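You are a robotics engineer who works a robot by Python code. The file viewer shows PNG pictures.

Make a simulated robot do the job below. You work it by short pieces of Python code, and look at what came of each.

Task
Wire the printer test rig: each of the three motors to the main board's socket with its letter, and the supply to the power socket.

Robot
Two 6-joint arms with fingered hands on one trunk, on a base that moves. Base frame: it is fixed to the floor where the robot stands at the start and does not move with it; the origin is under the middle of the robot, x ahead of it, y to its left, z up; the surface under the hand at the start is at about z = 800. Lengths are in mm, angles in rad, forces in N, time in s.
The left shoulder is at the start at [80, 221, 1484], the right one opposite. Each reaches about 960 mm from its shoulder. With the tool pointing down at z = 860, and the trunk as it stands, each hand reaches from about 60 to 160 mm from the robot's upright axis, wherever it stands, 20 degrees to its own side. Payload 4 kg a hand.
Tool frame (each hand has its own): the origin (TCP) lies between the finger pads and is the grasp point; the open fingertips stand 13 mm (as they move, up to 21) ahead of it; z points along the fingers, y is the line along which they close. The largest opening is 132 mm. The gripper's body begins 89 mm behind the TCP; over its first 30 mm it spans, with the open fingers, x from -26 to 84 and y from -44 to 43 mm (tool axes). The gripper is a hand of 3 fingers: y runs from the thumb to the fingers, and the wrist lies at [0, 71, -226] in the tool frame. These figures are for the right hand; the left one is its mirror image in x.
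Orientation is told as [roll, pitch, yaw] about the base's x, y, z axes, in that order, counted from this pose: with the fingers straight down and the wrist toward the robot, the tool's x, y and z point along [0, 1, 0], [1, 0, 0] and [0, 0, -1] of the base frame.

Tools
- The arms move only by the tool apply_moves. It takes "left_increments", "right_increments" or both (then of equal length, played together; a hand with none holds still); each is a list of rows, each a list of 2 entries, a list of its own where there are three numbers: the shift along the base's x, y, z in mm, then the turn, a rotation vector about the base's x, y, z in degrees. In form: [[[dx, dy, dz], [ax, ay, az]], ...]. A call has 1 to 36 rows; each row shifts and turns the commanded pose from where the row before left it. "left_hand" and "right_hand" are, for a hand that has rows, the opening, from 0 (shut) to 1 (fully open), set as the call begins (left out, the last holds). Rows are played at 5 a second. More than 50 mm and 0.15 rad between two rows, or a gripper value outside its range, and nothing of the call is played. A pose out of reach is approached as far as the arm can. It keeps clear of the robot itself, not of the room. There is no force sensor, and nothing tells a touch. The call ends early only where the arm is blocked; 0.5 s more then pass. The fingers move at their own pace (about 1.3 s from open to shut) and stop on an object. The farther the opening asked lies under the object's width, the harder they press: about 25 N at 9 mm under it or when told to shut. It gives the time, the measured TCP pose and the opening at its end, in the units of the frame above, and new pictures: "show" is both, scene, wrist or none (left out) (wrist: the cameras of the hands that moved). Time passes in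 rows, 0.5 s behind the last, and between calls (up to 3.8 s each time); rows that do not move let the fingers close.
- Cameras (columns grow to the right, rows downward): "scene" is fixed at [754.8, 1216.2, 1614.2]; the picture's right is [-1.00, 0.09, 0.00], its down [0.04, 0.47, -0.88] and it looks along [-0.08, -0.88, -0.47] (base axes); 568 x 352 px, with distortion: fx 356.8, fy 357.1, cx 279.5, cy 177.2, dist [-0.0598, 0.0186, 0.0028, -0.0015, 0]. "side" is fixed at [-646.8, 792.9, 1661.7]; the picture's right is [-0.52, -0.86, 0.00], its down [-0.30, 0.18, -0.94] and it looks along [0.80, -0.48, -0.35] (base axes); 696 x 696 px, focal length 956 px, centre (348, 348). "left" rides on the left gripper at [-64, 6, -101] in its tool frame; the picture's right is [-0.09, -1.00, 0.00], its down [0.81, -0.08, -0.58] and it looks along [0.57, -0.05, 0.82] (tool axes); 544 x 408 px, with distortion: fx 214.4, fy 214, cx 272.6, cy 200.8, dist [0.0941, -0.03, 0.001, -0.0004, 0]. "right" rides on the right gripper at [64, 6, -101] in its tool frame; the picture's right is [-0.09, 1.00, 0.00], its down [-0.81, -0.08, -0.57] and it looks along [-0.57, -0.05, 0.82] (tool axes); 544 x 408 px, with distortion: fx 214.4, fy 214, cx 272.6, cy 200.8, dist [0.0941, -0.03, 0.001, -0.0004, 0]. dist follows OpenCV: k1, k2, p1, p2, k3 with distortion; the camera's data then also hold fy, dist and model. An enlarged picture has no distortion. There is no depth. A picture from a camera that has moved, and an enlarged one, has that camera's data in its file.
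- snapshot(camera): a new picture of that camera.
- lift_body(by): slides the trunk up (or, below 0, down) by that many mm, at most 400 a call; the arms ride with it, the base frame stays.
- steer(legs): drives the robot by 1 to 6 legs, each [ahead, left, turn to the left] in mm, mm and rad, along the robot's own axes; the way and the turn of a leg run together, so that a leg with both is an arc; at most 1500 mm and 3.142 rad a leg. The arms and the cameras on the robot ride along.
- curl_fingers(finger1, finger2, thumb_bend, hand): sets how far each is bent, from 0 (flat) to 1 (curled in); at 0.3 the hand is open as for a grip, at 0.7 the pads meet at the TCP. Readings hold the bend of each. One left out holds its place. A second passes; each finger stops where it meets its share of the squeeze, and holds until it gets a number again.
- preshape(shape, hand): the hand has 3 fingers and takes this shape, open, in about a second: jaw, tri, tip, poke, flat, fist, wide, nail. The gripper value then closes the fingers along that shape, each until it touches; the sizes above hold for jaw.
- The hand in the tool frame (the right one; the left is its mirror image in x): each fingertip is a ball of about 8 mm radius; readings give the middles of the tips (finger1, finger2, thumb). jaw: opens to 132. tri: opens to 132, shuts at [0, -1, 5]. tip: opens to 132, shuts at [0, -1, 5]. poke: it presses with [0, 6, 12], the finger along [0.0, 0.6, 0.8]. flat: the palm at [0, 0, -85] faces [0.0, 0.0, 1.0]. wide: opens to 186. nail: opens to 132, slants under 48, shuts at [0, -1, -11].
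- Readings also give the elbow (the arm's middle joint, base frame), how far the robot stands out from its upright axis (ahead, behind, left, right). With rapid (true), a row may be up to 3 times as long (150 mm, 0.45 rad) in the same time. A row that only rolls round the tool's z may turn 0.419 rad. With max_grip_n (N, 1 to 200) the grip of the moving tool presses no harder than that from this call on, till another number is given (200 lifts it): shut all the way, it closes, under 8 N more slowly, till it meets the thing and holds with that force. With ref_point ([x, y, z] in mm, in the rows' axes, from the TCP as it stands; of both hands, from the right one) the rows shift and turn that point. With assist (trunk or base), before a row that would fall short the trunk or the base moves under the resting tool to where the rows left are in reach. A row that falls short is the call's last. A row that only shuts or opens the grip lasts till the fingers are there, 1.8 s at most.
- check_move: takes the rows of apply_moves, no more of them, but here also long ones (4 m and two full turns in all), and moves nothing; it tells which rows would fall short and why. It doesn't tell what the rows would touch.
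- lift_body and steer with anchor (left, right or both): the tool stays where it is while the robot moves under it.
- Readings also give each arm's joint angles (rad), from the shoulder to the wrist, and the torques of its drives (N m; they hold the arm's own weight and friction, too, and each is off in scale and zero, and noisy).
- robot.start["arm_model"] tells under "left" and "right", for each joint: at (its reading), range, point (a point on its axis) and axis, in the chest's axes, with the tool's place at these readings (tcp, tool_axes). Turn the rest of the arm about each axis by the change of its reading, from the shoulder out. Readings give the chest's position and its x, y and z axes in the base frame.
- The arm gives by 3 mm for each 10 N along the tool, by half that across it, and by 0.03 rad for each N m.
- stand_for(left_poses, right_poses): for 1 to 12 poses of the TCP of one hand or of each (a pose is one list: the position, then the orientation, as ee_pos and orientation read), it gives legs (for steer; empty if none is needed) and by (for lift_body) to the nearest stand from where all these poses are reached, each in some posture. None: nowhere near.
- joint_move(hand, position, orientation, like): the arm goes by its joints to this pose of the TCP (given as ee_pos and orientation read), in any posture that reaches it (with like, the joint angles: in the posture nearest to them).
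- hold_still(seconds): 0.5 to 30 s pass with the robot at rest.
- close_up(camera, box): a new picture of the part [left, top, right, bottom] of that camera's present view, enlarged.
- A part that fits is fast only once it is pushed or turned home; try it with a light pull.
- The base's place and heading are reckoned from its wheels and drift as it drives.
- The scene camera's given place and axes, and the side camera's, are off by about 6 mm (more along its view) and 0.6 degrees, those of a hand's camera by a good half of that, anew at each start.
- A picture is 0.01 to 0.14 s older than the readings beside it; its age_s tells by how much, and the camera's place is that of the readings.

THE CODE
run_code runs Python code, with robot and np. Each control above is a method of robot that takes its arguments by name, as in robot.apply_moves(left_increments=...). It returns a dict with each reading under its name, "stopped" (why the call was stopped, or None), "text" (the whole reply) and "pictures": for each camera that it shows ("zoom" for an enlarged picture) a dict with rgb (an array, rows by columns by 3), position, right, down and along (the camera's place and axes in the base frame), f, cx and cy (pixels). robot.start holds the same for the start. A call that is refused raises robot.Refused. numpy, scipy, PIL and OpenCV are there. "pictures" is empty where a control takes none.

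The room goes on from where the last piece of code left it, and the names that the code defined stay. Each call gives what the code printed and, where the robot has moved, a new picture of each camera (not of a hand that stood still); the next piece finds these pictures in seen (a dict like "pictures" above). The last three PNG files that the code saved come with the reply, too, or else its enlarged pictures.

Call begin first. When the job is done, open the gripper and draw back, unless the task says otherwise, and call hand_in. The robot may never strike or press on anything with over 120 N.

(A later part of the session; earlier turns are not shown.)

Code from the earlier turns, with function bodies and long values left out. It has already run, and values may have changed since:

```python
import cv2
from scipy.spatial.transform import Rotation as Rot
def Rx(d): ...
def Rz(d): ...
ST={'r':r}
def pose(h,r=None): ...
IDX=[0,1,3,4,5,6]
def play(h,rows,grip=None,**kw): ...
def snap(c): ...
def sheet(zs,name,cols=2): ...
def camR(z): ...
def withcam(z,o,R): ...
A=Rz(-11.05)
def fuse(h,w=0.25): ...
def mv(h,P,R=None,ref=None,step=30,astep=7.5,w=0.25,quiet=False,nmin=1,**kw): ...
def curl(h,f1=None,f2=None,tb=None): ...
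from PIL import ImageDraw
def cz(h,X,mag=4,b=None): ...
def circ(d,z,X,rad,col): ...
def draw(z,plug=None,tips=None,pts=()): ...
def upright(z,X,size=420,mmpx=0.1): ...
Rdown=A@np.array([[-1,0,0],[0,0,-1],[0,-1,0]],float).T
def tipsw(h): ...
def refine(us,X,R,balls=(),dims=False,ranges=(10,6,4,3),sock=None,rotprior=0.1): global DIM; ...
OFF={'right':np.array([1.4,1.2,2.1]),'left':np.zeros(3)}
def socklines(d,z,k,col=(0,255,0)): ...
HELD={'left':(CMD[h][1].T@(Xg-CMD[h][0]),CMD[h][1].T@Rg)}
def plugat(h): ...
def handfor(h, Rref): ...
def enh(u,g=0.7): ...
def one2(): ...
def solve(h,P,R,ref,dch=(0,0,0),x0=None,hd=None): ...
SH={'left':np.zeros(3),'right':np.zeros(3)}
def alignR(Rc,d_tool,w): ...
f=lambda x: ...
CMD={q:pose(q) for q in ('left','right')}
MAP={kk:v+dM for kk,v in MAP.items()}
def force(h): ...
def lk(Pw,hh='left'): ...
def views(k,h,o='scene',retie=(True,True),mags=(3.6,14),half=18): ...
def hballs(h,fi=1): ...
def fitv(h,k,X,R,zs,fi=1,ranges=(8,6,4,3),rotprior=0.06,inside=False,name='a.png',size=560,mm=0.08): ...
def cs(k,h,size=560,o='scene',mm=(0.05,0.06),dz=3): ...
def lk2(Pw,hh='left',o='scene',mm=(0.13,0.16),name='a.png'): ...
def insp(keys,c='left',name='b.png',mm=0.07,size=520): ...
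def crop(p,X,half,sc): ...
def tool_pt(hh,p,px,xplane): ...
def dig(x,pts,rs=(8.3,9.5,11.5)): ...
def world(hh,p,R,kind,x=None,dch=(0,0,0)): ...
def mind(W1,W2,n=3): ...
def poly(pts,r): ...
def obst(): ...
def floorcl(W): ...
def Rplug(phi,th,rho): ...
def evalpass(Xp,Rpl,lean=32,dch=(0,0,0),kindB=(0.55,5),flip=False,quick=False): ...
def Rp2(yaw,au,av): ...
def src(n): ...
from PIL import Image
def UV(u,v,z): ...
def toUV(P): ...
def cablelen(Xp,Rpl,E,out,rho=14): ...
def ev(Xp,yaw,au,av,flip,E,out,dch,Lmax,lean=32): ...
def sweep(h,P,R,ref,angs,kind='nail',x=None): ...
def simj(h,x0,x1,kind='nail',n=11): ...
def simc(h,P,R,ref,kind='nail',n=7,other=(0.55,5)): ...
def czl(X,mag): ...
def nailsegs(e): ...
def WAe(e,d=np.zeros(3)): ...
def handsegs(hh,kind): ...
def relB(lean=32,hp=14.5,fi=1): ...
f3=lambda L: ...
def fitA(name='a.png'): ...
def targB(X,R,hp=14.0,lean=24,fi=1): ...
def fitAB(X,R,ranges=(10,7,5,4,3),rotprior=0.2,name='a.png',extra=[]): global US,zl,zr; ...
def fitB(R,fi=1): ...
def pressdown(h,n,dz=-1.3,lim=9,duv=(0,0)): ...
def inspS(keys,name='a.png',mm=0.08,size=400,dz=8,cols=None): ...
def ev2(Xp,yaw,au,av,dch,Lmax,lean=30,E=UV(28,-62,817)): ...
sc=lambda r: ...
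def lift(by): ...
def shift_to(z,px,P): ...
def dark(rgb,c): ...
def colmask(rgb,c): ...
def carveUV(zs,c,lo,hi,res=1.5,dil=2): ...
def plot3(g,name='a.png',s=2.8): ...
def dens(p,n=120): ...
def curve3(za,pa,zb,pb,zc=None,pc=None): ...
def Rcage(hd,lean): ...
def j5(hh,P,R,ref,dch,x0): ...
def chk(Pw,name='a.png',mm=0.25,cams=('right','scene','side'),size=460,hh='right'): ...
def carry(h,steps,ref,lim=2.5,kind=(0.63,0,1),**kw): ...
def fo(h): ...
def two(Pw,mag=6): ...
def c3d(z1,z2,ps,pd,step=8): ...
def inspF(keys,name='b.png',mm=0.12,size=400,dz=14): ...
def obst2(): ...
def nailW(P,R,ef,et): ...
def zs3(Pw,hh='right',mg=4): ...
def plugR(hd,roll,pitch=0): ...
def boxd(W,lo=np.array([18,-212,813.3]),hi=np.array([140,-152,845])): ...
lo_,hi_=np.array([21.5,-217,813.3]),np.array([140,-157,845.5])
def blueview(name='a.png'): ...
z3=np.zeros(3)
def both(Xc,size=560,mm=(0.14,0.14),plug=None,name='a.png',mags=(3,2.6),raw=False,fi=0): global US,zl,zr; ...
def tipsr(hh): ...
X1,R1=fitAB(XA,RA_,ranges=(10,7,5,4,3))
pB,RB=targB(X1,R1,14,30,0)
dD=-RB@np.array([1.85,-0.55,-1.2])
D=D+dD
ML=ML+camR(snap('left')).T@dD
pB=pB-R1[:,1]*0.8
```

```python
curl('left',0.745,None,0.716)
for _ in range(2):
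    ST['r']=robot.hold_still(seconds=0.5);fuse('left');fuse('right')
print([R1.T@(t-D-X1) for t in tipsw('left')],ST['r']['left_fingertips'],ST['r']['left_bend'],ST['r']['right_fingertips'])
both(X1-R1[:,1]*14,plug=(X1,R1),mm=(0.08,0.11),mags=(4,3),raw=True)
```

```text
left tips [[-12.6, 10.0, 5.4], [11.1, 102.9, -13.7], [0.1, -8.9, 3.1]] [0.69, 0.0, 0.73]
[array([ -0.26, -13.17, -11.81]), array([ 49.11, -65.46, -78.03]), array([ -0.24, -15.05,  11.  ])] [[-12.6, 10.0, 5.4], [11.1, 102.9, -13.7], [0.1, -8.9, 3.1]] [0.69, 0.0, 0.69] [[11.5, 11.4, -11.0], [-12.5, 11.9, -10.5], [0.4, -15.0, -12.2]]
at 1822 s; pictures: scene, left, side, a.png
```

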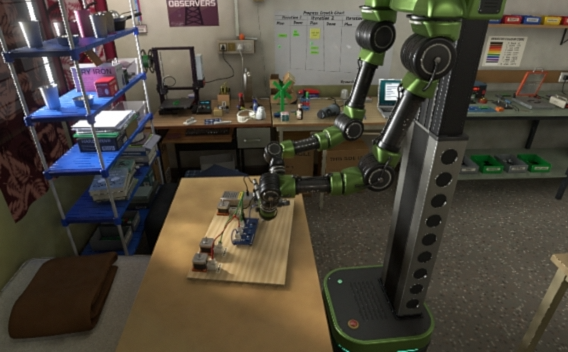

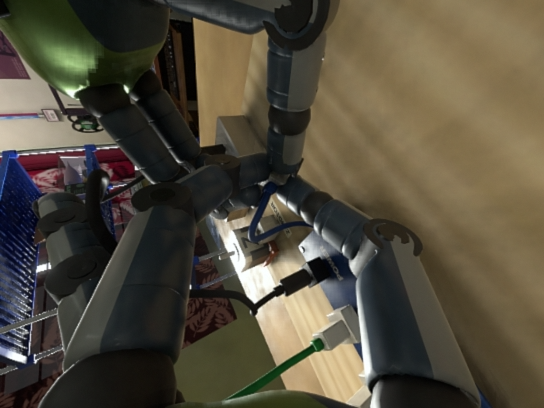

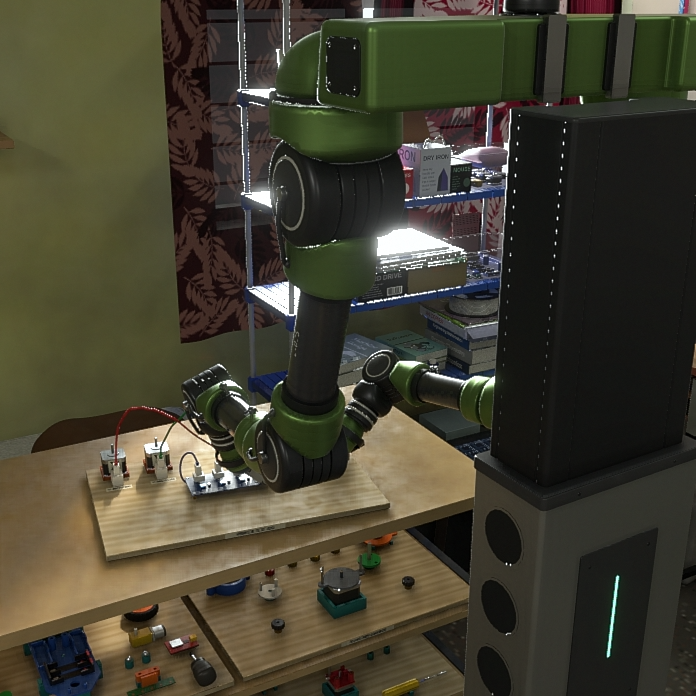

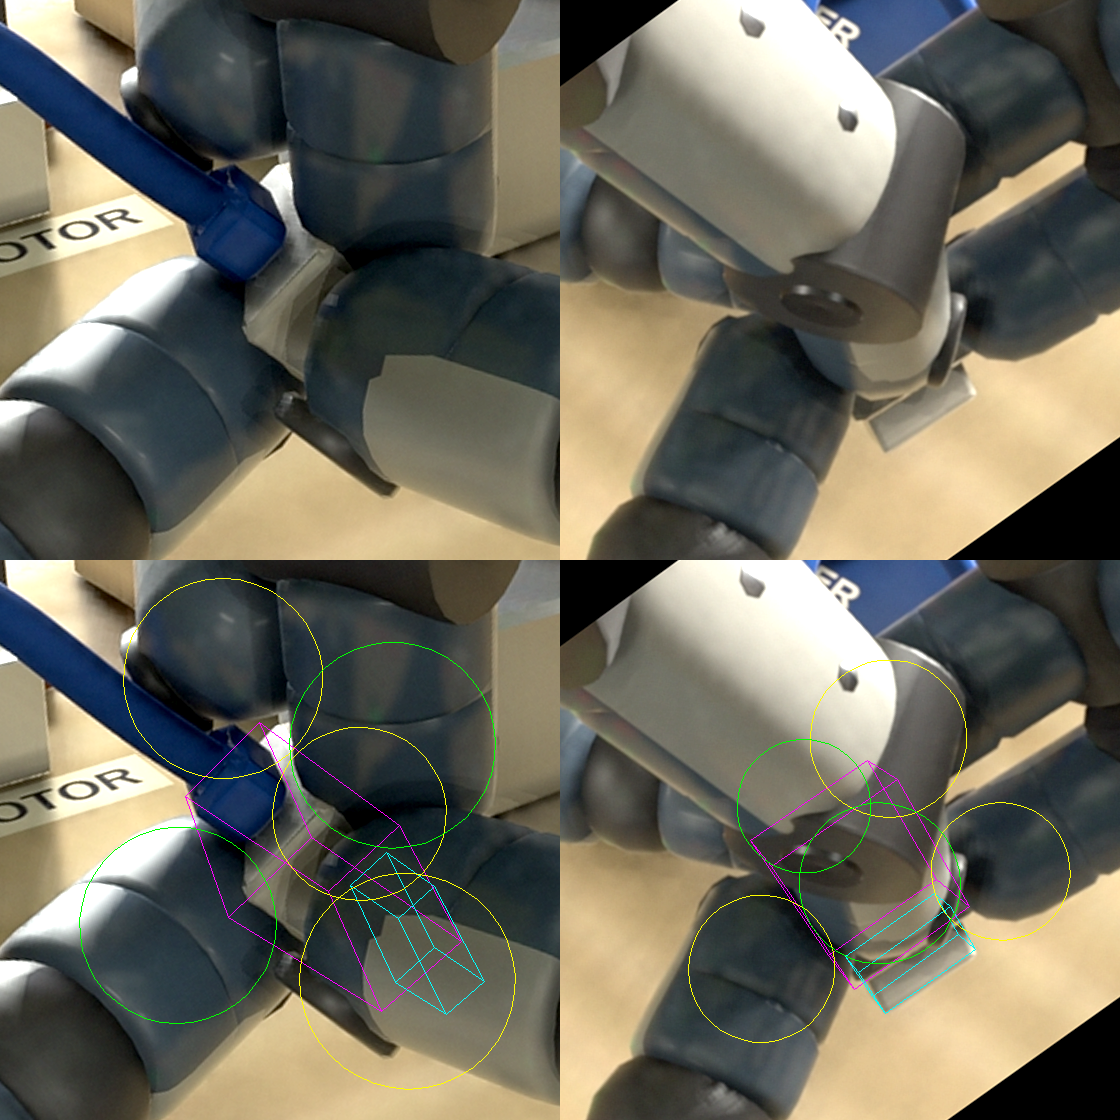

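```python
pA,RA=CMD['right'];xl=np.array(ST['r']['left_joint angles'])[IDX];WB=world('left',*CMD['left'],(0,0,0),xl)
d1=RA@np.array([-1,0.15,0])*24;d2=d1+np.array([-.6,-.8,0])*45
for d in (z3,d1/2,d1,(d1+d2)/2,d2):
    W=WAe(3,d);print(d.round(),f3(mind(W,WB,2)),floorcl(W),boxd(W,lo_,hi_))
play('right',[[[0,0,0],[0,0,0]]],grip=0.17);ST['r']=robot.hold_still(seconds=0.5);print(ST['r']['right_fingertips'],ST['r']['left_fingertips'])
both(X1-R1[:,1]*14,plug=(X1,R1),mm=(0.08,0.11),mags=(4,3),raw=False)
```

```text
[0. 0. 0.] [(0.3, 'f1', 'f1'), (3.5, 'th', 'f1')] (np.float64(36.9), 'th') (np.float64(45.3), 'f2')
[ 1. -9. -8.] [(1.4, 'f1', 'f1'), (7.1, 'th', 'f1')] (np.float64(28.4), 'th') (np.float64(34.4), 'f2')
[  1. -17. -17.] [(8.0, 'f1', 'f1'), (12.5, 'f1', 'th')] (np.float64(20.0), 'th') (np.float64(24.3), 'f2')
[-12. -35. -17.] [(17.6, 'f1', 'f1'), (29.5, 'th', 'f1')] (np.float64(20.0), 'th') (np.float64(27.9), 'f2')
[-26. -53. -17.] [(35.9, 'f1', 'f1'), (48.7, 'th', 'f1')] (np.float64(20.0), 'th') (np.float64(37.3), 'f2')
[[12.9, 18.8, -11.4], [-12.1, 19.4, -11.9], [-0.1, -19.5, -12.1]] [[-12.3, 11.4, 5.0], [11.1, 102.9, -13.7], [0.1, -6.4, 1.5]]
at 1825 s; pictures: scene, right, side, a.png
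```

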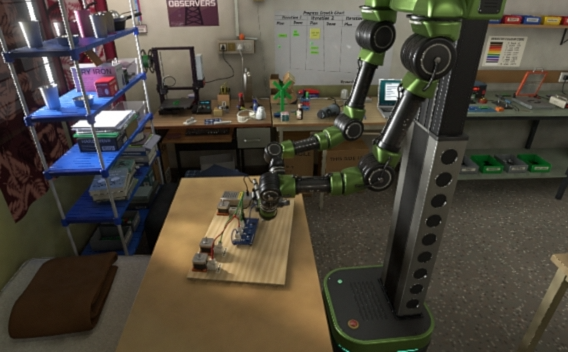

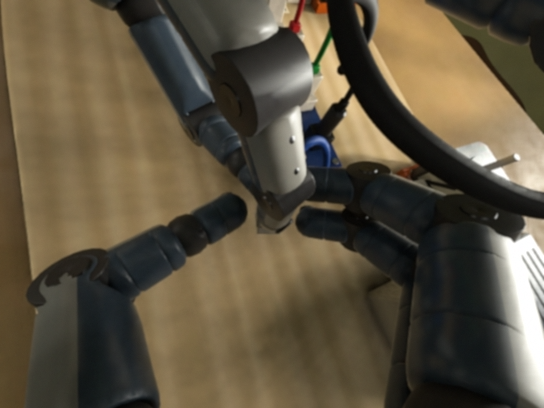

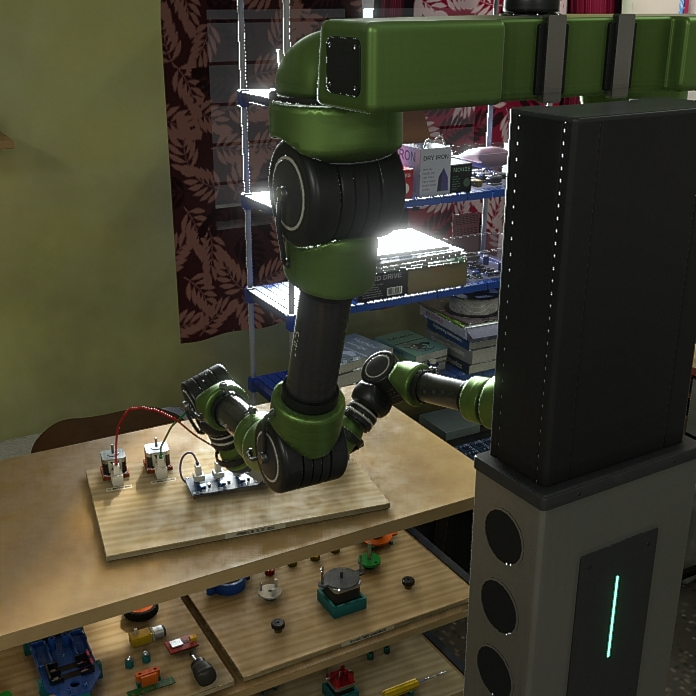

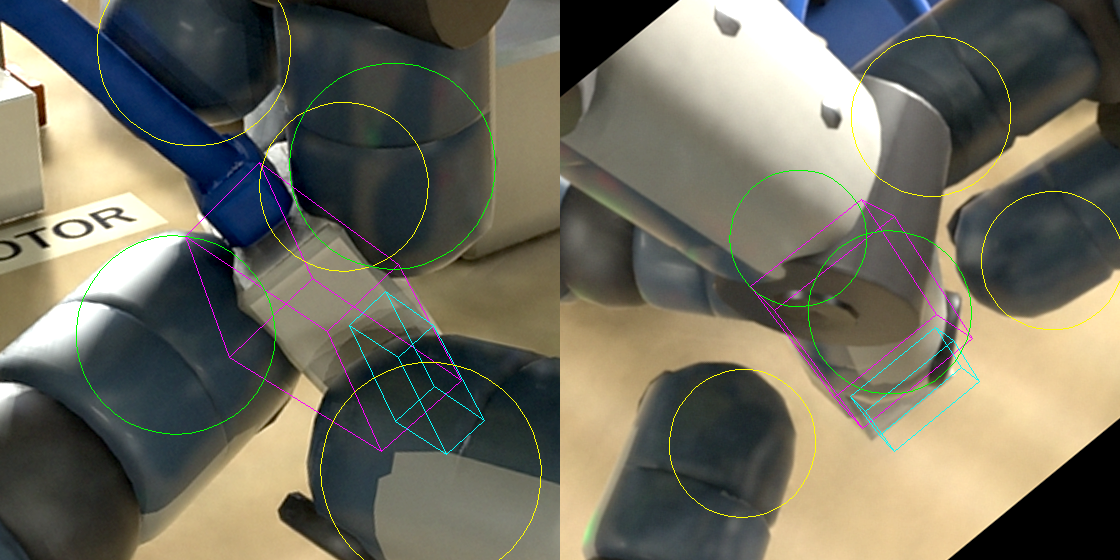

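```python
mv('right',pA+d1,RA,ref=z3,step=5,quiet=True)
print(ST['r']['left_fingertips'])
mv('right',pA+d2,RA,ref=z3,step=9,quiet=True)
ST['r']=robot.hold_still(seconds=0.5);fuse('left');fuse('right');print(ST['r']['left_fingertips'],ST['r']['left_bend'])
both(X1-R1[:,1]*10,plug=(X1,R1),mm=(0.09,0.1),mags=(4,4),raw=True)
```

```text
[[-12.3, 11.4, 5.0], [11.1, 102.9, -13.7], [0.1, -6.4, 1.5]]
[[-12.3, 11.4, 5.0], [11.1, 102.9, -13.7], [0.1, -6.4, 1.5]] [0.68, 0.0, 0.76]
at 1828 s; pictures: scene, right, side, a.png
```

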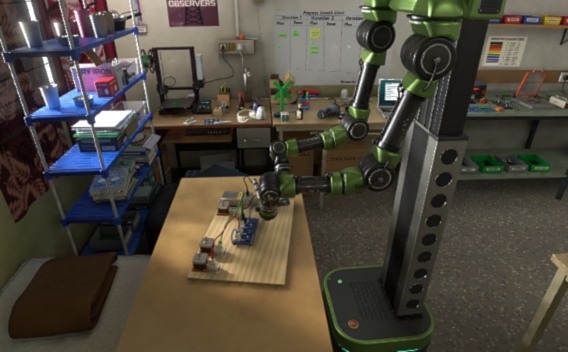

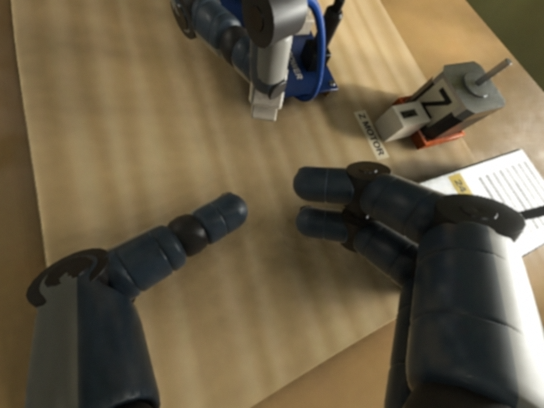

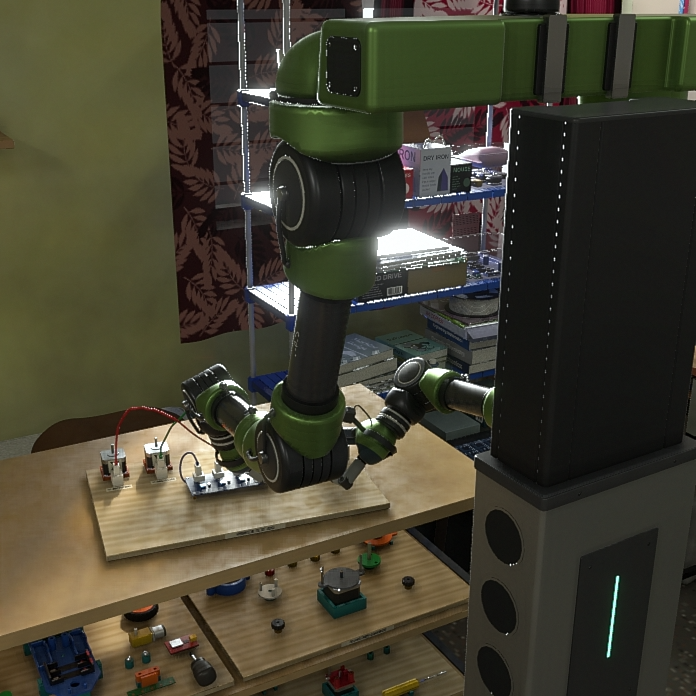

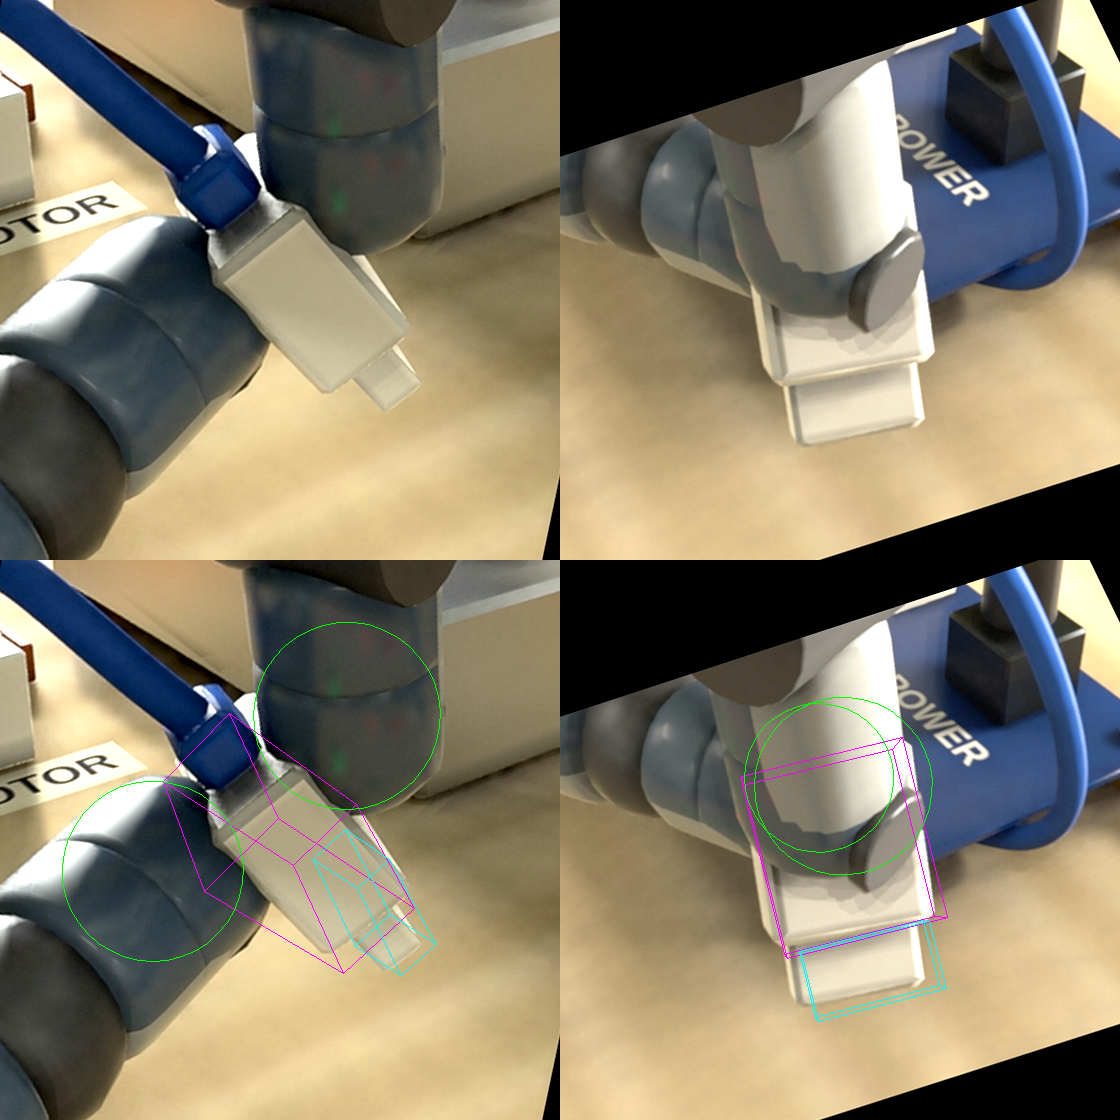

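```python
T=tipsw('left');print([R1.T@(t-D-X1) for t in T])
n=(T[2]-T[0]);n/=np.linalg.norm(n);Rg=alignR(R1,np.array([0,0,1.]),n);print(Rot.from_matrix(R1.T@Rg).as_rotvec(degrees=True))
X3,R3=fitB(Rg@Rz(3),0)
X3,R3=fitB(R3,0)
```

```text
[array([  0.5 , -14.14, -12.63]), array([ 49.24, -65.55, -77.83]), array([  0.19, -17.26,   9.12])]
[ 8.16 -0.83  0.  ]
edges [85, 85] median res px 0.39 
[array([  0.77, -14.51,  -9.3 ]), array([  0.88, -13.41,  12.65])] [ 2.88 -0.26  0.59]
edges [84, 86] median res px 0.38 
[array([  0.7 , -14.51,  -9.35]), array([  0.91, -13.42,  12.6 ])] [-0.05 -0.26  0.07]
at 1828 s; pictures: a.png
```

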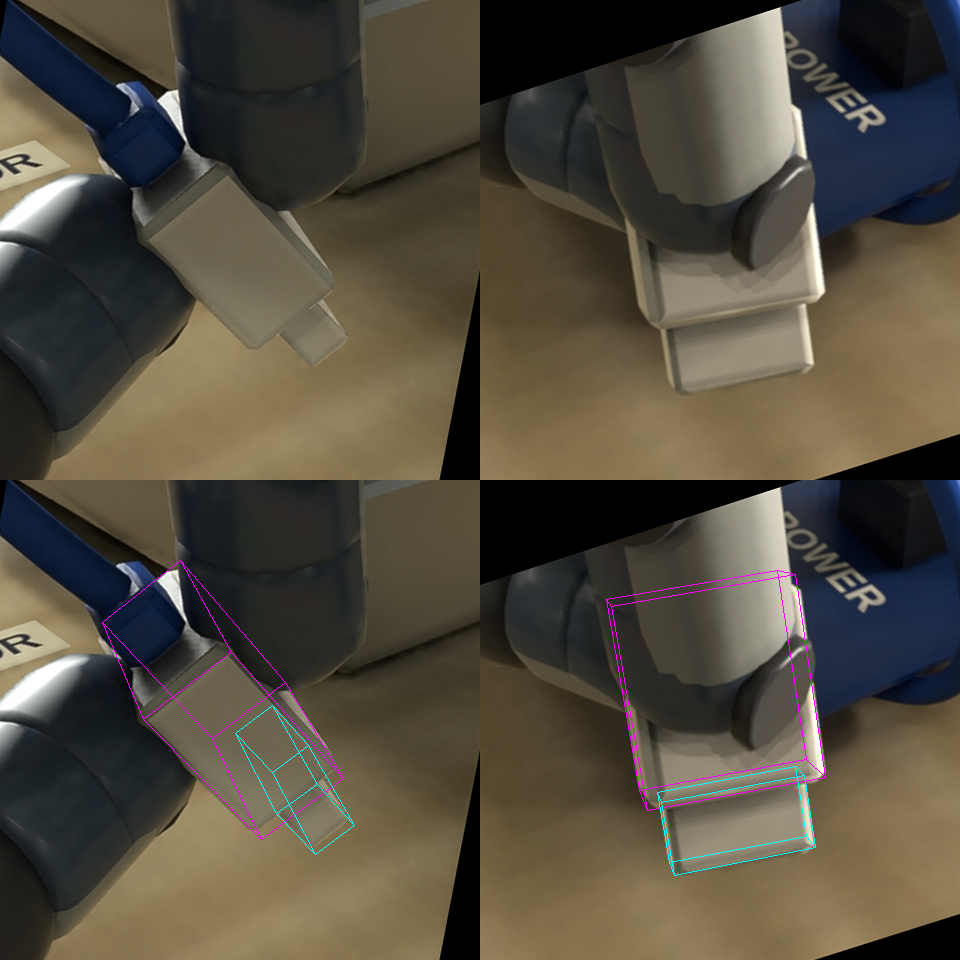

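```python
h='left';k='mZ'
pB,RB=CMD['left'];HELD[h]=(RB.T@(X3+D-pB),RB.T@R3);print(HELD[h])
hb,Rb=relB(30,14,0);Rnom=Rdown@Rb.T
RI=handfor(h,Rnom);print(Rot.from_matrix(RI@Rnom.T).as_rotvec(degrees=True))
O=obst2();print(list(O.keys()))
O2={n:v for n,v in O.items() if n!='black'}
xl=np.array(ST['r']['left_joint angles'])[IDX]
for dz in (0,-20,-40):
  for ht in (25,0):
    x=solve(h,MAP[k]+[0,0,ht],RI,HELD[h][0],(0,0,dz),xl);print(dz,ht,None if x is None else x.round(2))
P=MAP[k];W=world(h,P-RI@HELD[h][0],RI,(0,0,0))
for n,v in W.items():print('  ',n,[toUV(s[0]).round().tolist() for s in v],toUV(v[-1][1]).round().tolist(),v[-1][2])
print(f3(mind(W,O2,6)))
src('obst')
```

```text
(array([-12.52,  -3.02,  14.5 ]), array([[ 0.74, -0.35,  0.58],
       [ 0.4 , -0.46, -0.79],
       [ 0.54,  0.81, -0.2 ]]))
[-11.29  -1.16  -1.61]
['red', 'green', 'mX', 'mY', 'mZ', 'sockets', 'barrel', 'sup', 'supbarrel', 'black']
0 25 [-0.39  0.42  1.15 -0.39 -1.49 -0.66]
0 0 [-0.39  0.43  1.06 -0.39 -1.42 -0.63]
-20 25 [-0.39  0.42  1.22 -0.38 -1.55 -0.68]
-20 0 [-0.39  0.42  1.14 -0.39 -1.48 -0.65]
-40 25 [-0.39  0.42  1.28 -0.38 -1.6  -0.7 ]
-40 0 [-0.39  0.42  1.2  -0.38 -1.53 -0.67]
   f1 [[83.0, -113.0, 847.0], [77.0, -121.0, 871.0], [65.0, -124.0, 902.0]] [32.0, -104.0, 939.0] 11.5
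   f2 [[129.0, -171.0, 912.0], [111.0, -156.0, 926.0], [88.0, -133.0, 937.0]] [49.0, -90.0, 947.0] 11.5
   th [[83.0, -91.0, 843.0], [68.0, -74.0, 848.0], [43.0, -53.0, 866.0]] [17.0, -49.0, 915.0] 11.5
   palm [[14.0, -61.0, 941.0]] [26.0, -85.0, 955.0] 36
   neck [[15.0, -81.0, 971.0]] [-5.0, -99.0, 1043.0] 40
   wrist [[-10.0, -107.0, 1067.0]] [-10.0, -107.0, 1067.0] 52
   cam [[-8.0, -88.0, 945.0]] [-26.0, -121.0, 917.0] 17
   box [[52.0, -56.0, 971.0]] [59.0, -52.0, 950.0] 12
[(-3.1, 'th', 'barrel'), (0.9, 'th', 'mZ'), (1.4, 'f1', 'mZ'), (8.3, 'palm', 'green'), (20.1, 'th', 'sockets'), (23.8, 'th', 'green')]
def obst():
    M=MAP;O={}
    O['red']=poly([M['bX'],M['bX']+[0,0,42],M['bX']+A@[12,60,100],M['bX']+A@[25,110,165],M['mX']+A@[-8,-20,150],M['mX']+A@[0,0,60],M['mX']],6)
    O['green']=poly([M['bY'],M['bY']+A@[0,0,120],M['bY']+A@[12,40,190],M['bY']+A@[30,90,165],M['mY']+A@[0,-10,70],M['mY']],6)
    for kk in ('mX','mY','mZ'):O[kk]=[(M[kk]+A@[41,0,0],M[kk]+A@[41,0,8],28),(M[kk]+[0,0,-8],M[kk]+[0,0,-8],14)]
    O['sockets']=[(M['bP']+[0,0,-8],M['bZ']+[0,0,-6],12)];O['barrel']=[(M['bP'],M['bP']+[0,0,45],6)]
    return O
at 1828 s; pictures: none, as the robot has not moved
```

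```python
pA,RA=CMD['right']
P=UV(-130,-270,900)
if simc('right',P,RA,z3,kind='nail',n=4,other=(0,0,0)): mv('right',P,RA,ref=z3,step=25)
O=obst2();O['sup']=[(UV(29.5,v,z),UV(135,v,z),8) for v in (-165,-187,-209) for z in (837,)]+[(UV(29.5,-165,821),UV(135,-165,821),8),(UV(29.5,-165,837),UV(29.5,-209,837),8)]
O2={n:v for n,v in O.items() if n not in('black','mZ')}
pB,RB=CMD[h];X0=pB+RB@HELD[h][0];rv=Rot.from_matrix(RI@RB.T).as_rotvec();print(np.degrees(A.T@rv),toUV(X0))
x=np.array(ST['r']['left_joint angles'])[IDX];STEPS=[]
for t,Pq in ((0.25,UV(-36,-102,853)),(0.5,UV(-30,-106,851)),(0.75,UV(-18,-110,849)),(1,UV(0,-112,848)),(1.08,UV(25,-114,847)),(1.1,UV(50,-114,847)),(1.1,UV(70,-112,847)),(1.05,UV(83,-108,847)),(1,UV(83,-105,845))):
    R=Rot.from_rotvec(rv*min(t,1)).as_matrix()@RB;R=Rot.from_rotvec(A[:,0]*max(0,t-1)*60,degrees=True).as_matrix()@R
    x=solve(h,Pq,R,HELD[h][0],x0=x);W=world(h,Pq-R@HELD[h][0],R,(0,0,0),x)
    print(t,x.round(2),f3(mind(W,O2,2)),floorcl(W)[0],'f2',toUV(W['f2'][0][0]).round(),'thk',toUV(W['th'][2][0]).round());STEPS.append((Pq,R))
z1,z2=two(UV(0,-90,900),6)
```

```text
0.33 [-0.02 -0.07  1.57  0.86 -1.64  0.04] rig 72.1 ('f2', 'sup') other 82.5 ('f1', 'f1') floor 39.8 f2
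0.67 [ 0.1  -0.17  1.72  0.85 -1.76  0.  ] rig 117.0 ('f2', 'sup') other 134.6 ('f1', 'f1') floor 59.6 f2
1.0 [ 0.24 -0.25  1.85  0.83 -1.9  -0.06] rig 166.9 ('f2', 'sup') other 184.4 ('f1', 'f2') floor 79.5 f2
right pinch [586.21 -81.09 901.92] read-cmd [1.38 1.26 0.6 ] q [0.243, -0.25, 0.0, 1.857, 0.838, -1.906, -0.061]
[35.38 -3.38 21.37] [-39.14 -95.69 853.36]
0.25 [-0.14  0.13  1.47  0.16 -1.46 -1.18] [(39.5, 'box', 'green'), (50.4, 'neck', 'green')] 29.8 f2 [   0. -136.  955.] thk [-57. -32. 859.]
0.5 [-0.24  0.11  1.53 -0.03 -1.48 -0.99] [(41.6, 'box', 'green'), (58.4, 'th', 'sockets')] 33.3 f2 [   8. -152.  947.] thk [-58. -40. 867.]
0.75 [-0.35  0.13  1.53 -0.21 -1.52 -0.8 ] [(39.6, 'f2', 'supbarrel'), (45.6, 'box', 'green')] 35.1 f2 [  24. -166.  938.] thk [-52. -50. 875.]
1 [-0.45  0.19  1.45 -0.39 -1.57 -0.63] [(25.2, 'f2', 'supbarrel'), (43.2, 'f1', 'sup')] 36.5 f2 [  46. -177.  928.] thk [-39. -60. 882.]
1.08 [-0.48  0.28  1.33 -0.47 -1.57 -0.61] [(30.1, 'f2', 'supbarrel'), (32.0, 'f1', 'sup')] 36.7 f2 [  71. -186.  921.] thk [-14. -65. 885.]
1.1 [-0.47  0.36  1.21 -0.49 -1.54 -0.6 ] [(16.6, 'th', 'barrel'), (31.5, 'f1', 'sup')] 36.9 f2 [  96. -187.  920.] thk [ 11. -66. 886.]
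1.1 [-0.46  0.42  1.12 -0.49 -1.51 -0.59] [(8.5, 'th', 'barrel'), (30.5, 'palm', 'green')] 36.9 f2 [ 116. -185.  920.] thk [ 31. -64. 886.]
1.05 [-0.42  0.45  1.08 -0.44 -1.47 -0.62] [(6.0, 'th', 'barrel'), (17.6, 'palm', 'green')] 36.2 f2 [ 129. -177.  923.] thk [ 44. -58. 883.]
1 [-0.39  0.44  1.09 -0.39 -1.45 -0.64] [(0.4, 'th', 'barrel'), (8.4, 'palm', 'green')] 33.5 f2 [ 129. -170.  925.] thk [ 44. -53. 879.]
at 1830 s; pictures: scene, right, side, a.png
```

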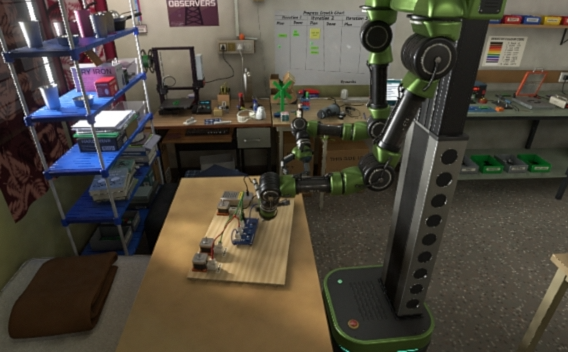

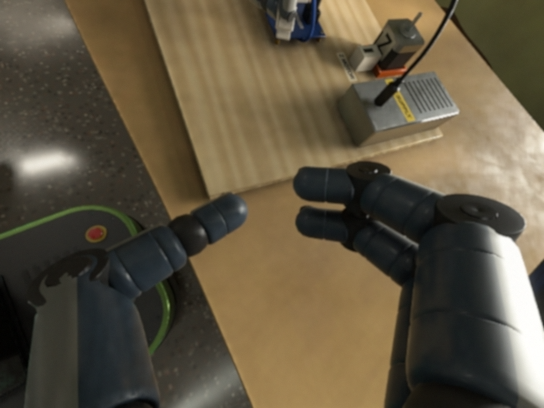

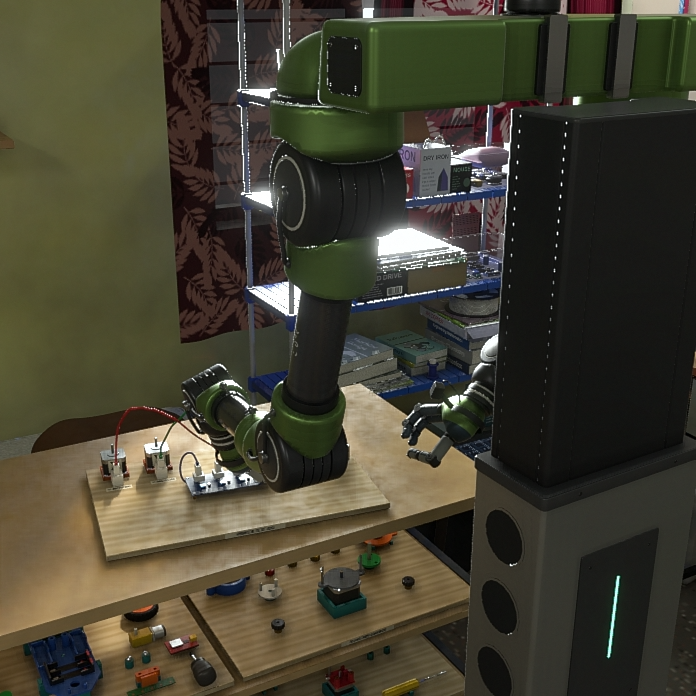

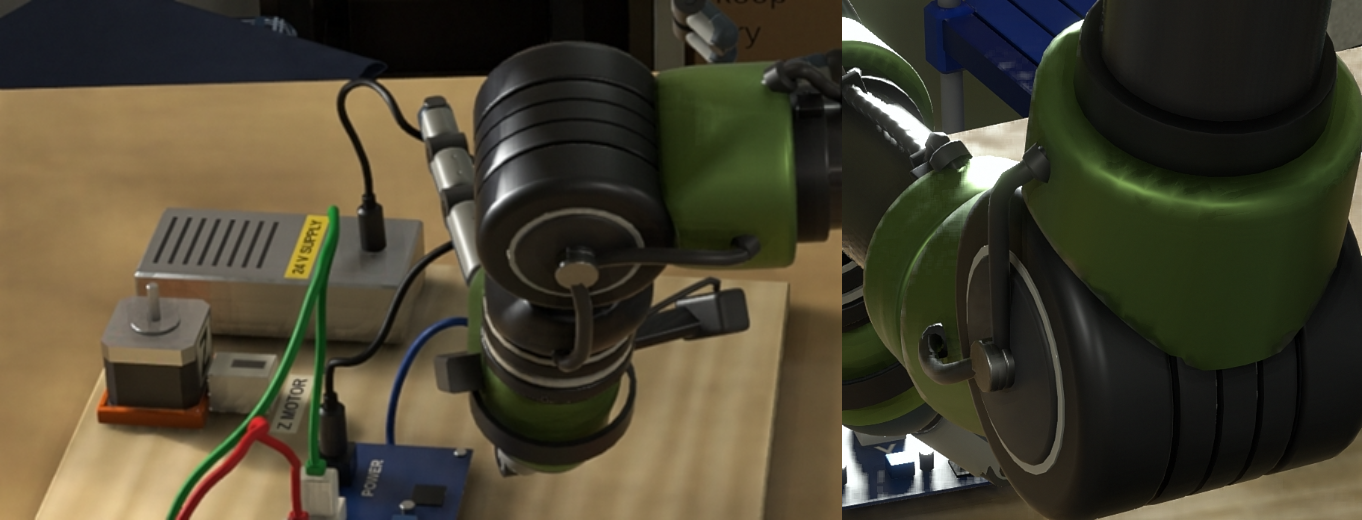

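```python
def aim(hh,cpos,T,up_bias=0):
    p,Rc=CMD[hh];al=Rc@np.array([-0.57 if hh=='right' else 0.57,-0.05,0.82]);w=np.array(T)-cpos;w/=np.linalg.norm(w)
    return alignR(Rc,Rc.T@al,w)
CAMR=np.array([64,6,-101.])
cpos=UV(-95,-300,965);R=aim('right',cpos,UV(20,-110,850))
if simc('right',cpos,R,CAMR,kind='nail',n=3,other=(0,0,0)): mv('right',cpos,R,ref=CAMR,step=20,astep=5)
for Pq,R in STEPS[:3]: mv(h,Pq,R,ref=HELD[h][0],step=4,astep=2.5,quiet=True)
print(ST['r']['left_fingertips'])
def look3(name='a.png'):
    X,R=plugat(h);zr=cz('right',UV(25,-110,890),1.7);z1=cz('scene',UV(30,-100,890)-SH['scene'],7);zl=snap('left')
    Image.fromarray(np.hstack([cv2.resize(enh(zr,0.8),(693,520)),cv2.resize(enh(z1,0.8),(839,520))])).save(name)
    z=cz('left',X-R[:,1]*8,3.5);z=withcam(z,z['position']+camR(zl)@ML,camR(z));u=upright(z,X-R[:,1]*8,460,0.11);e=enh(u,0.8);sheet([e,draw({**u,'rgb':e},(X,R))],'b.png',2)
look3()
```

```text
0.5 [ 0.25 -0.09  1.49  1.08 -1.8  -0.4 ] rig 108.9 ('f2', 'sup') other 134.4 ('f1', 'f2') floor 64.9 box
1.0 [ 0.21  0.14  1.01  1.3  -1.79 -0.82] rig 63.8 ('f2', 'supbarrel') other 96.6 ('f1', 'f2') floor 38.8 box
right pinch [683.37 -38.15 920.  ] read-cmd [ 0.47  0.87 -0.98] q [0.215, 0.129, 0.0, 1.038, 1.304, -1.794, -0.815]
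[[-12.3, 11.4, 5.0], [11.1, 102.9, -13.7], [-0.1, -6.2, 0.1]]
at 1837 s; pictures: scene, right, left, side, a.png, b.png
```

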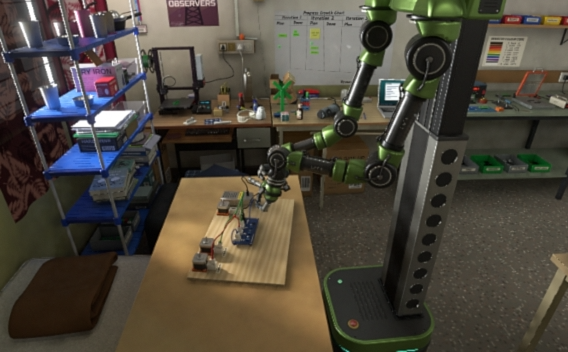

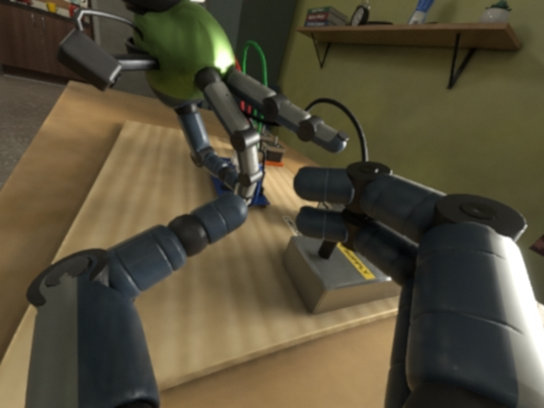

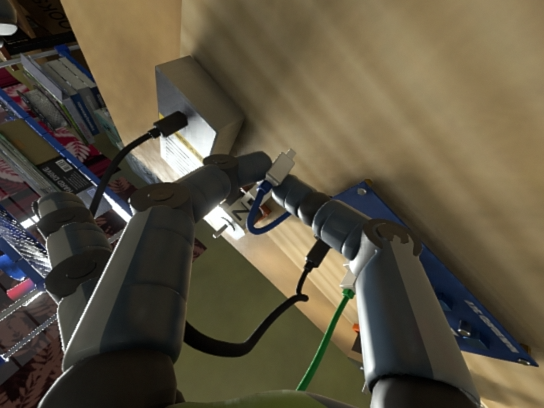

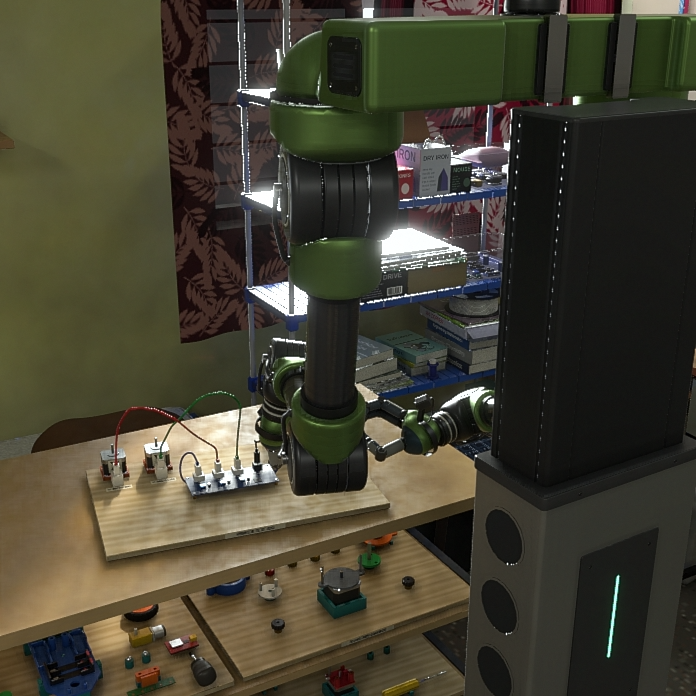

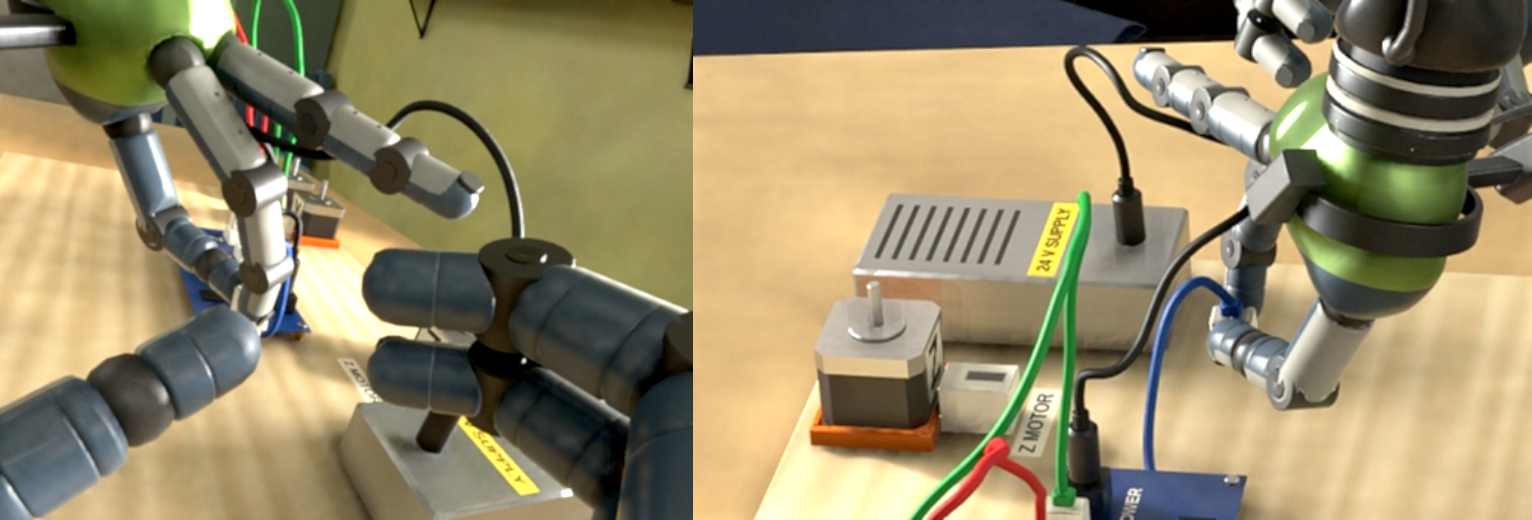

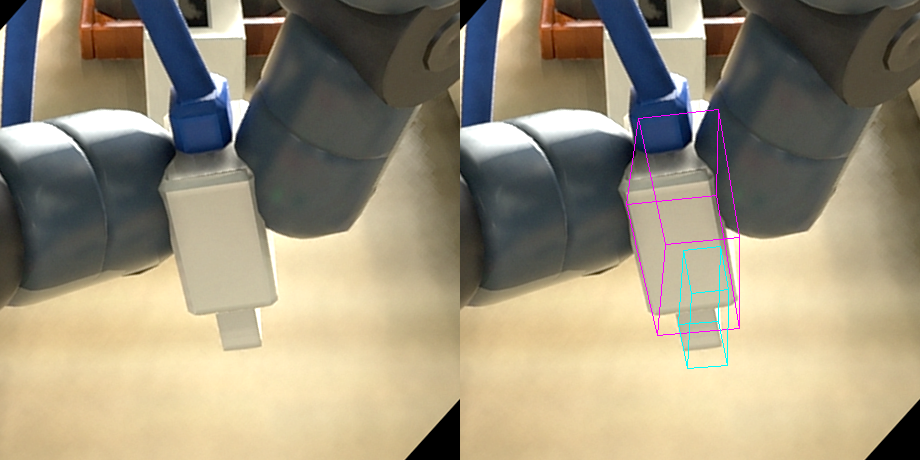

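```python
cpos=UV(-130,-345,990);R=aim('right',cpos,UV(20,-110,810))
if simc('right',cpos,R,CAMR,kind='nail',n=3,other=(0,0,0)): mv('right',cpos,R,ref=CAMR,step=20,astep=5)
def fitH(X=None,R=None,ranges=(14,10,7,5,4,3),rp=0.2,name='a.png'):
    if X is None: X,R=plugat(h)
    b=snap('left');z=cz('left',X-R[:,1]*8,5,b);z=withcam(z,z['position']+camR(b)@ML,camR(z));O_=OFF['left'].copy();OFF['left']=z3*0;bl=hballs('left',0);OFF['left']=O_
    X,R=refine([upright(z,X-R[:,1]*8,500,0.11)],X,R,bl,ranges=ranges,rotprior=rp)
    u=upright(z,X-R[:,1]*9,520,0.08);e=enh(u,0.8);z1=cz('scene',X-D-R[:,1]*9-SH['scene'],20);z1=withcam(z1,z1['position']+SH['scene']+D,camR(z1));u1=upright(z1,X-R[:,1]*9,520,0.1)
    sheet([e,draw({**u,'rgb':e},(X,R)),draw({**u1,'rgb':enh(u1,0.8)},(X,R))],name,3)
    p,Rc=CMD[h];T=tipsw(h);print('tips in plug',[R.T@(T[i]-X) for i in (0,2)],'rot vs HELD',Rot.from_matrix(HELD[h][1].T@Rc.T@R).as_rotvec(degrees=True));return X,R
ST['r']=robot.hold_still(seconds=0.5);CMD[h]=pose(h);print(ST['r']['left_fingertips'],ST['r']['left_bend'])
X,R=plugat(h);X,R=fitH(X-R[:,1]*1.5,R@Rx(2))
```

```text
0.5 [ 0.28  0.05  1.18  1.26 -1.86 -0.73] rig 93.9 ('f2', 'supbarrel') other 93.6 ('f2', 'f2') floor 50.9 box
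1.0 [ 0.36 -0.01  1.32  1.21 -1.93 -0.67] rig 125.2 ('f2', 'supbarrel') other 123.5 ('f2', 'f2') floor 63.4 box
right pinch [638.64 -80.82 934.4 ] read-cmd [-0.65  0.1  -1.26] q [0.361, -0.017, 0.0, 1.33, 1.213, -1.939, -0.668]
[[-12.3, 11.4, 5.0], [11.1, 102.9, -13.7], [-0.1, -6.2, 0.1]] [0.68, 0.0, 0.76]
edges [96] median res px 0.57 
tips in plug [array([  1.49, -11.96,  -9.94]), array([  1.23, -11.79,  12.02])] rot vs HELD [ 0.7  -0.94 -2.68]
at 1839 s; pictures: scene, right, side, a.png
```

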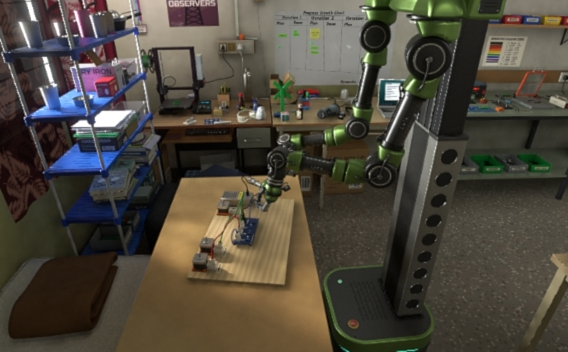

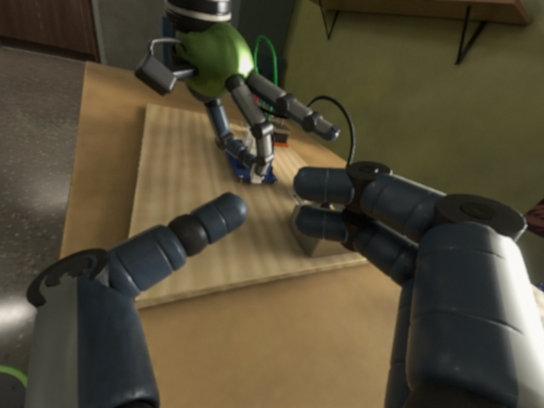

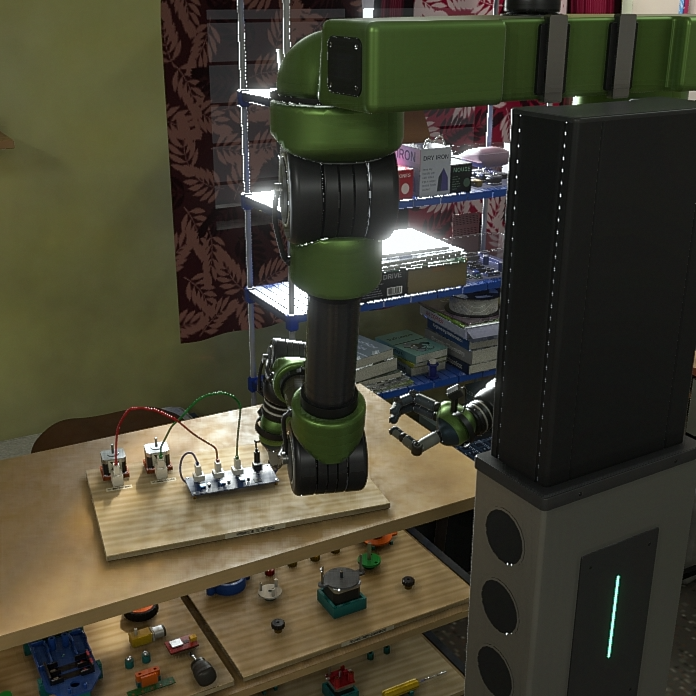

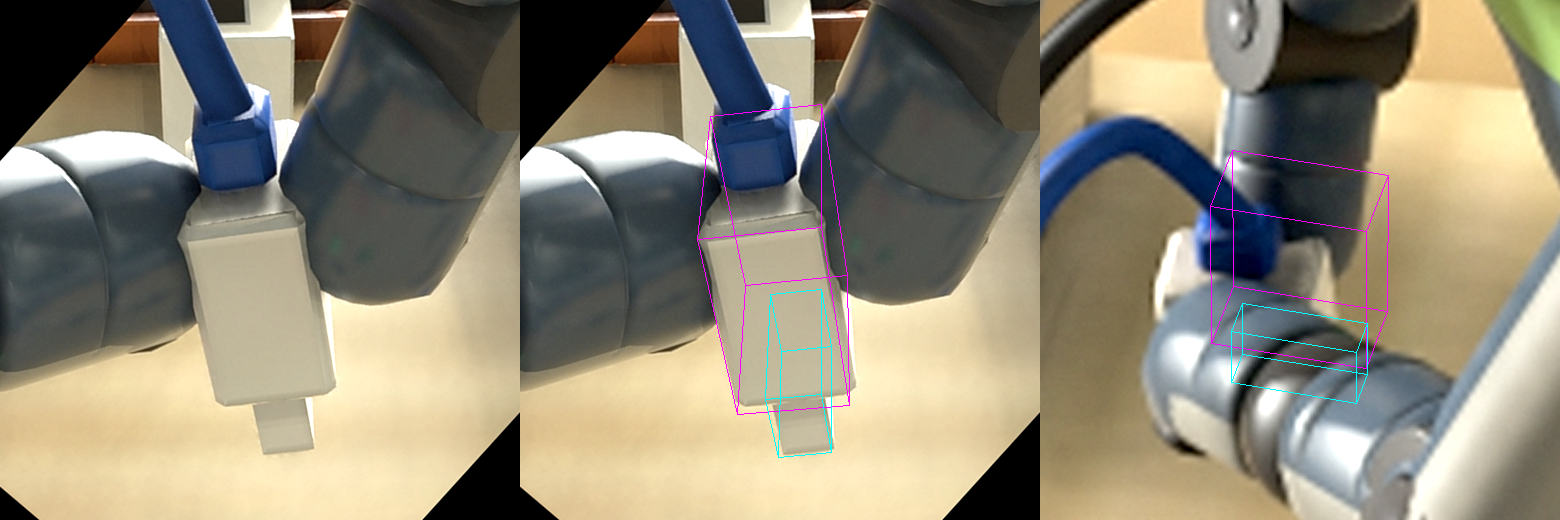

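```python
p,Rc=CMD[h];HELD[h]=(Rc.T@(X-p),Rc.T@R)
OFF['left']=np.zeros(3)
out=[]
for c,mg,sh in (('right',6,z3),('scene',16,SH['scene'])):
    z=cz(c,X-sh,mg);z=withcam(z,z['position']+sh,camR(z));u=upright(z,X+[0,0,10],560,0.13);im=Image.fromarray(draw({**u,'rgb':enh(u,0.8)},(X,R)));d=ImageDraw.Draw(im)
    for t in tipsw(h):circ(d,u,t,8,(0,255,0))
    out.append(np.array(im));print(c,A.T@u['right'],A.T@u['down'])
b=snap('left');z=cz('left',MAP['mZ'],4,b);z=withcam(z,z['position']+camR(b)@ML,camR(z));u=upright(z,MAP['mZ'],560,0.13);im=Image.fromarray(enh(u,0.8));socklines(ImageDraw.Draw(im),u,'mZ');out.append(np.array(im));print(A.T@u['right'],A.T@u['down'])
sheet(out,'a.png',3)
```

```text
right [ 0.91 -0.42  0.  ] [-0.19 -0.41 -0.89]
scene [-0.99 -0.17  0.  ] [-0.09  0.53 -0.85]
[-0.01 -1.    0.  ] [-0.46  0.   -0.89]
at 1839 s; pictures: a.png
```

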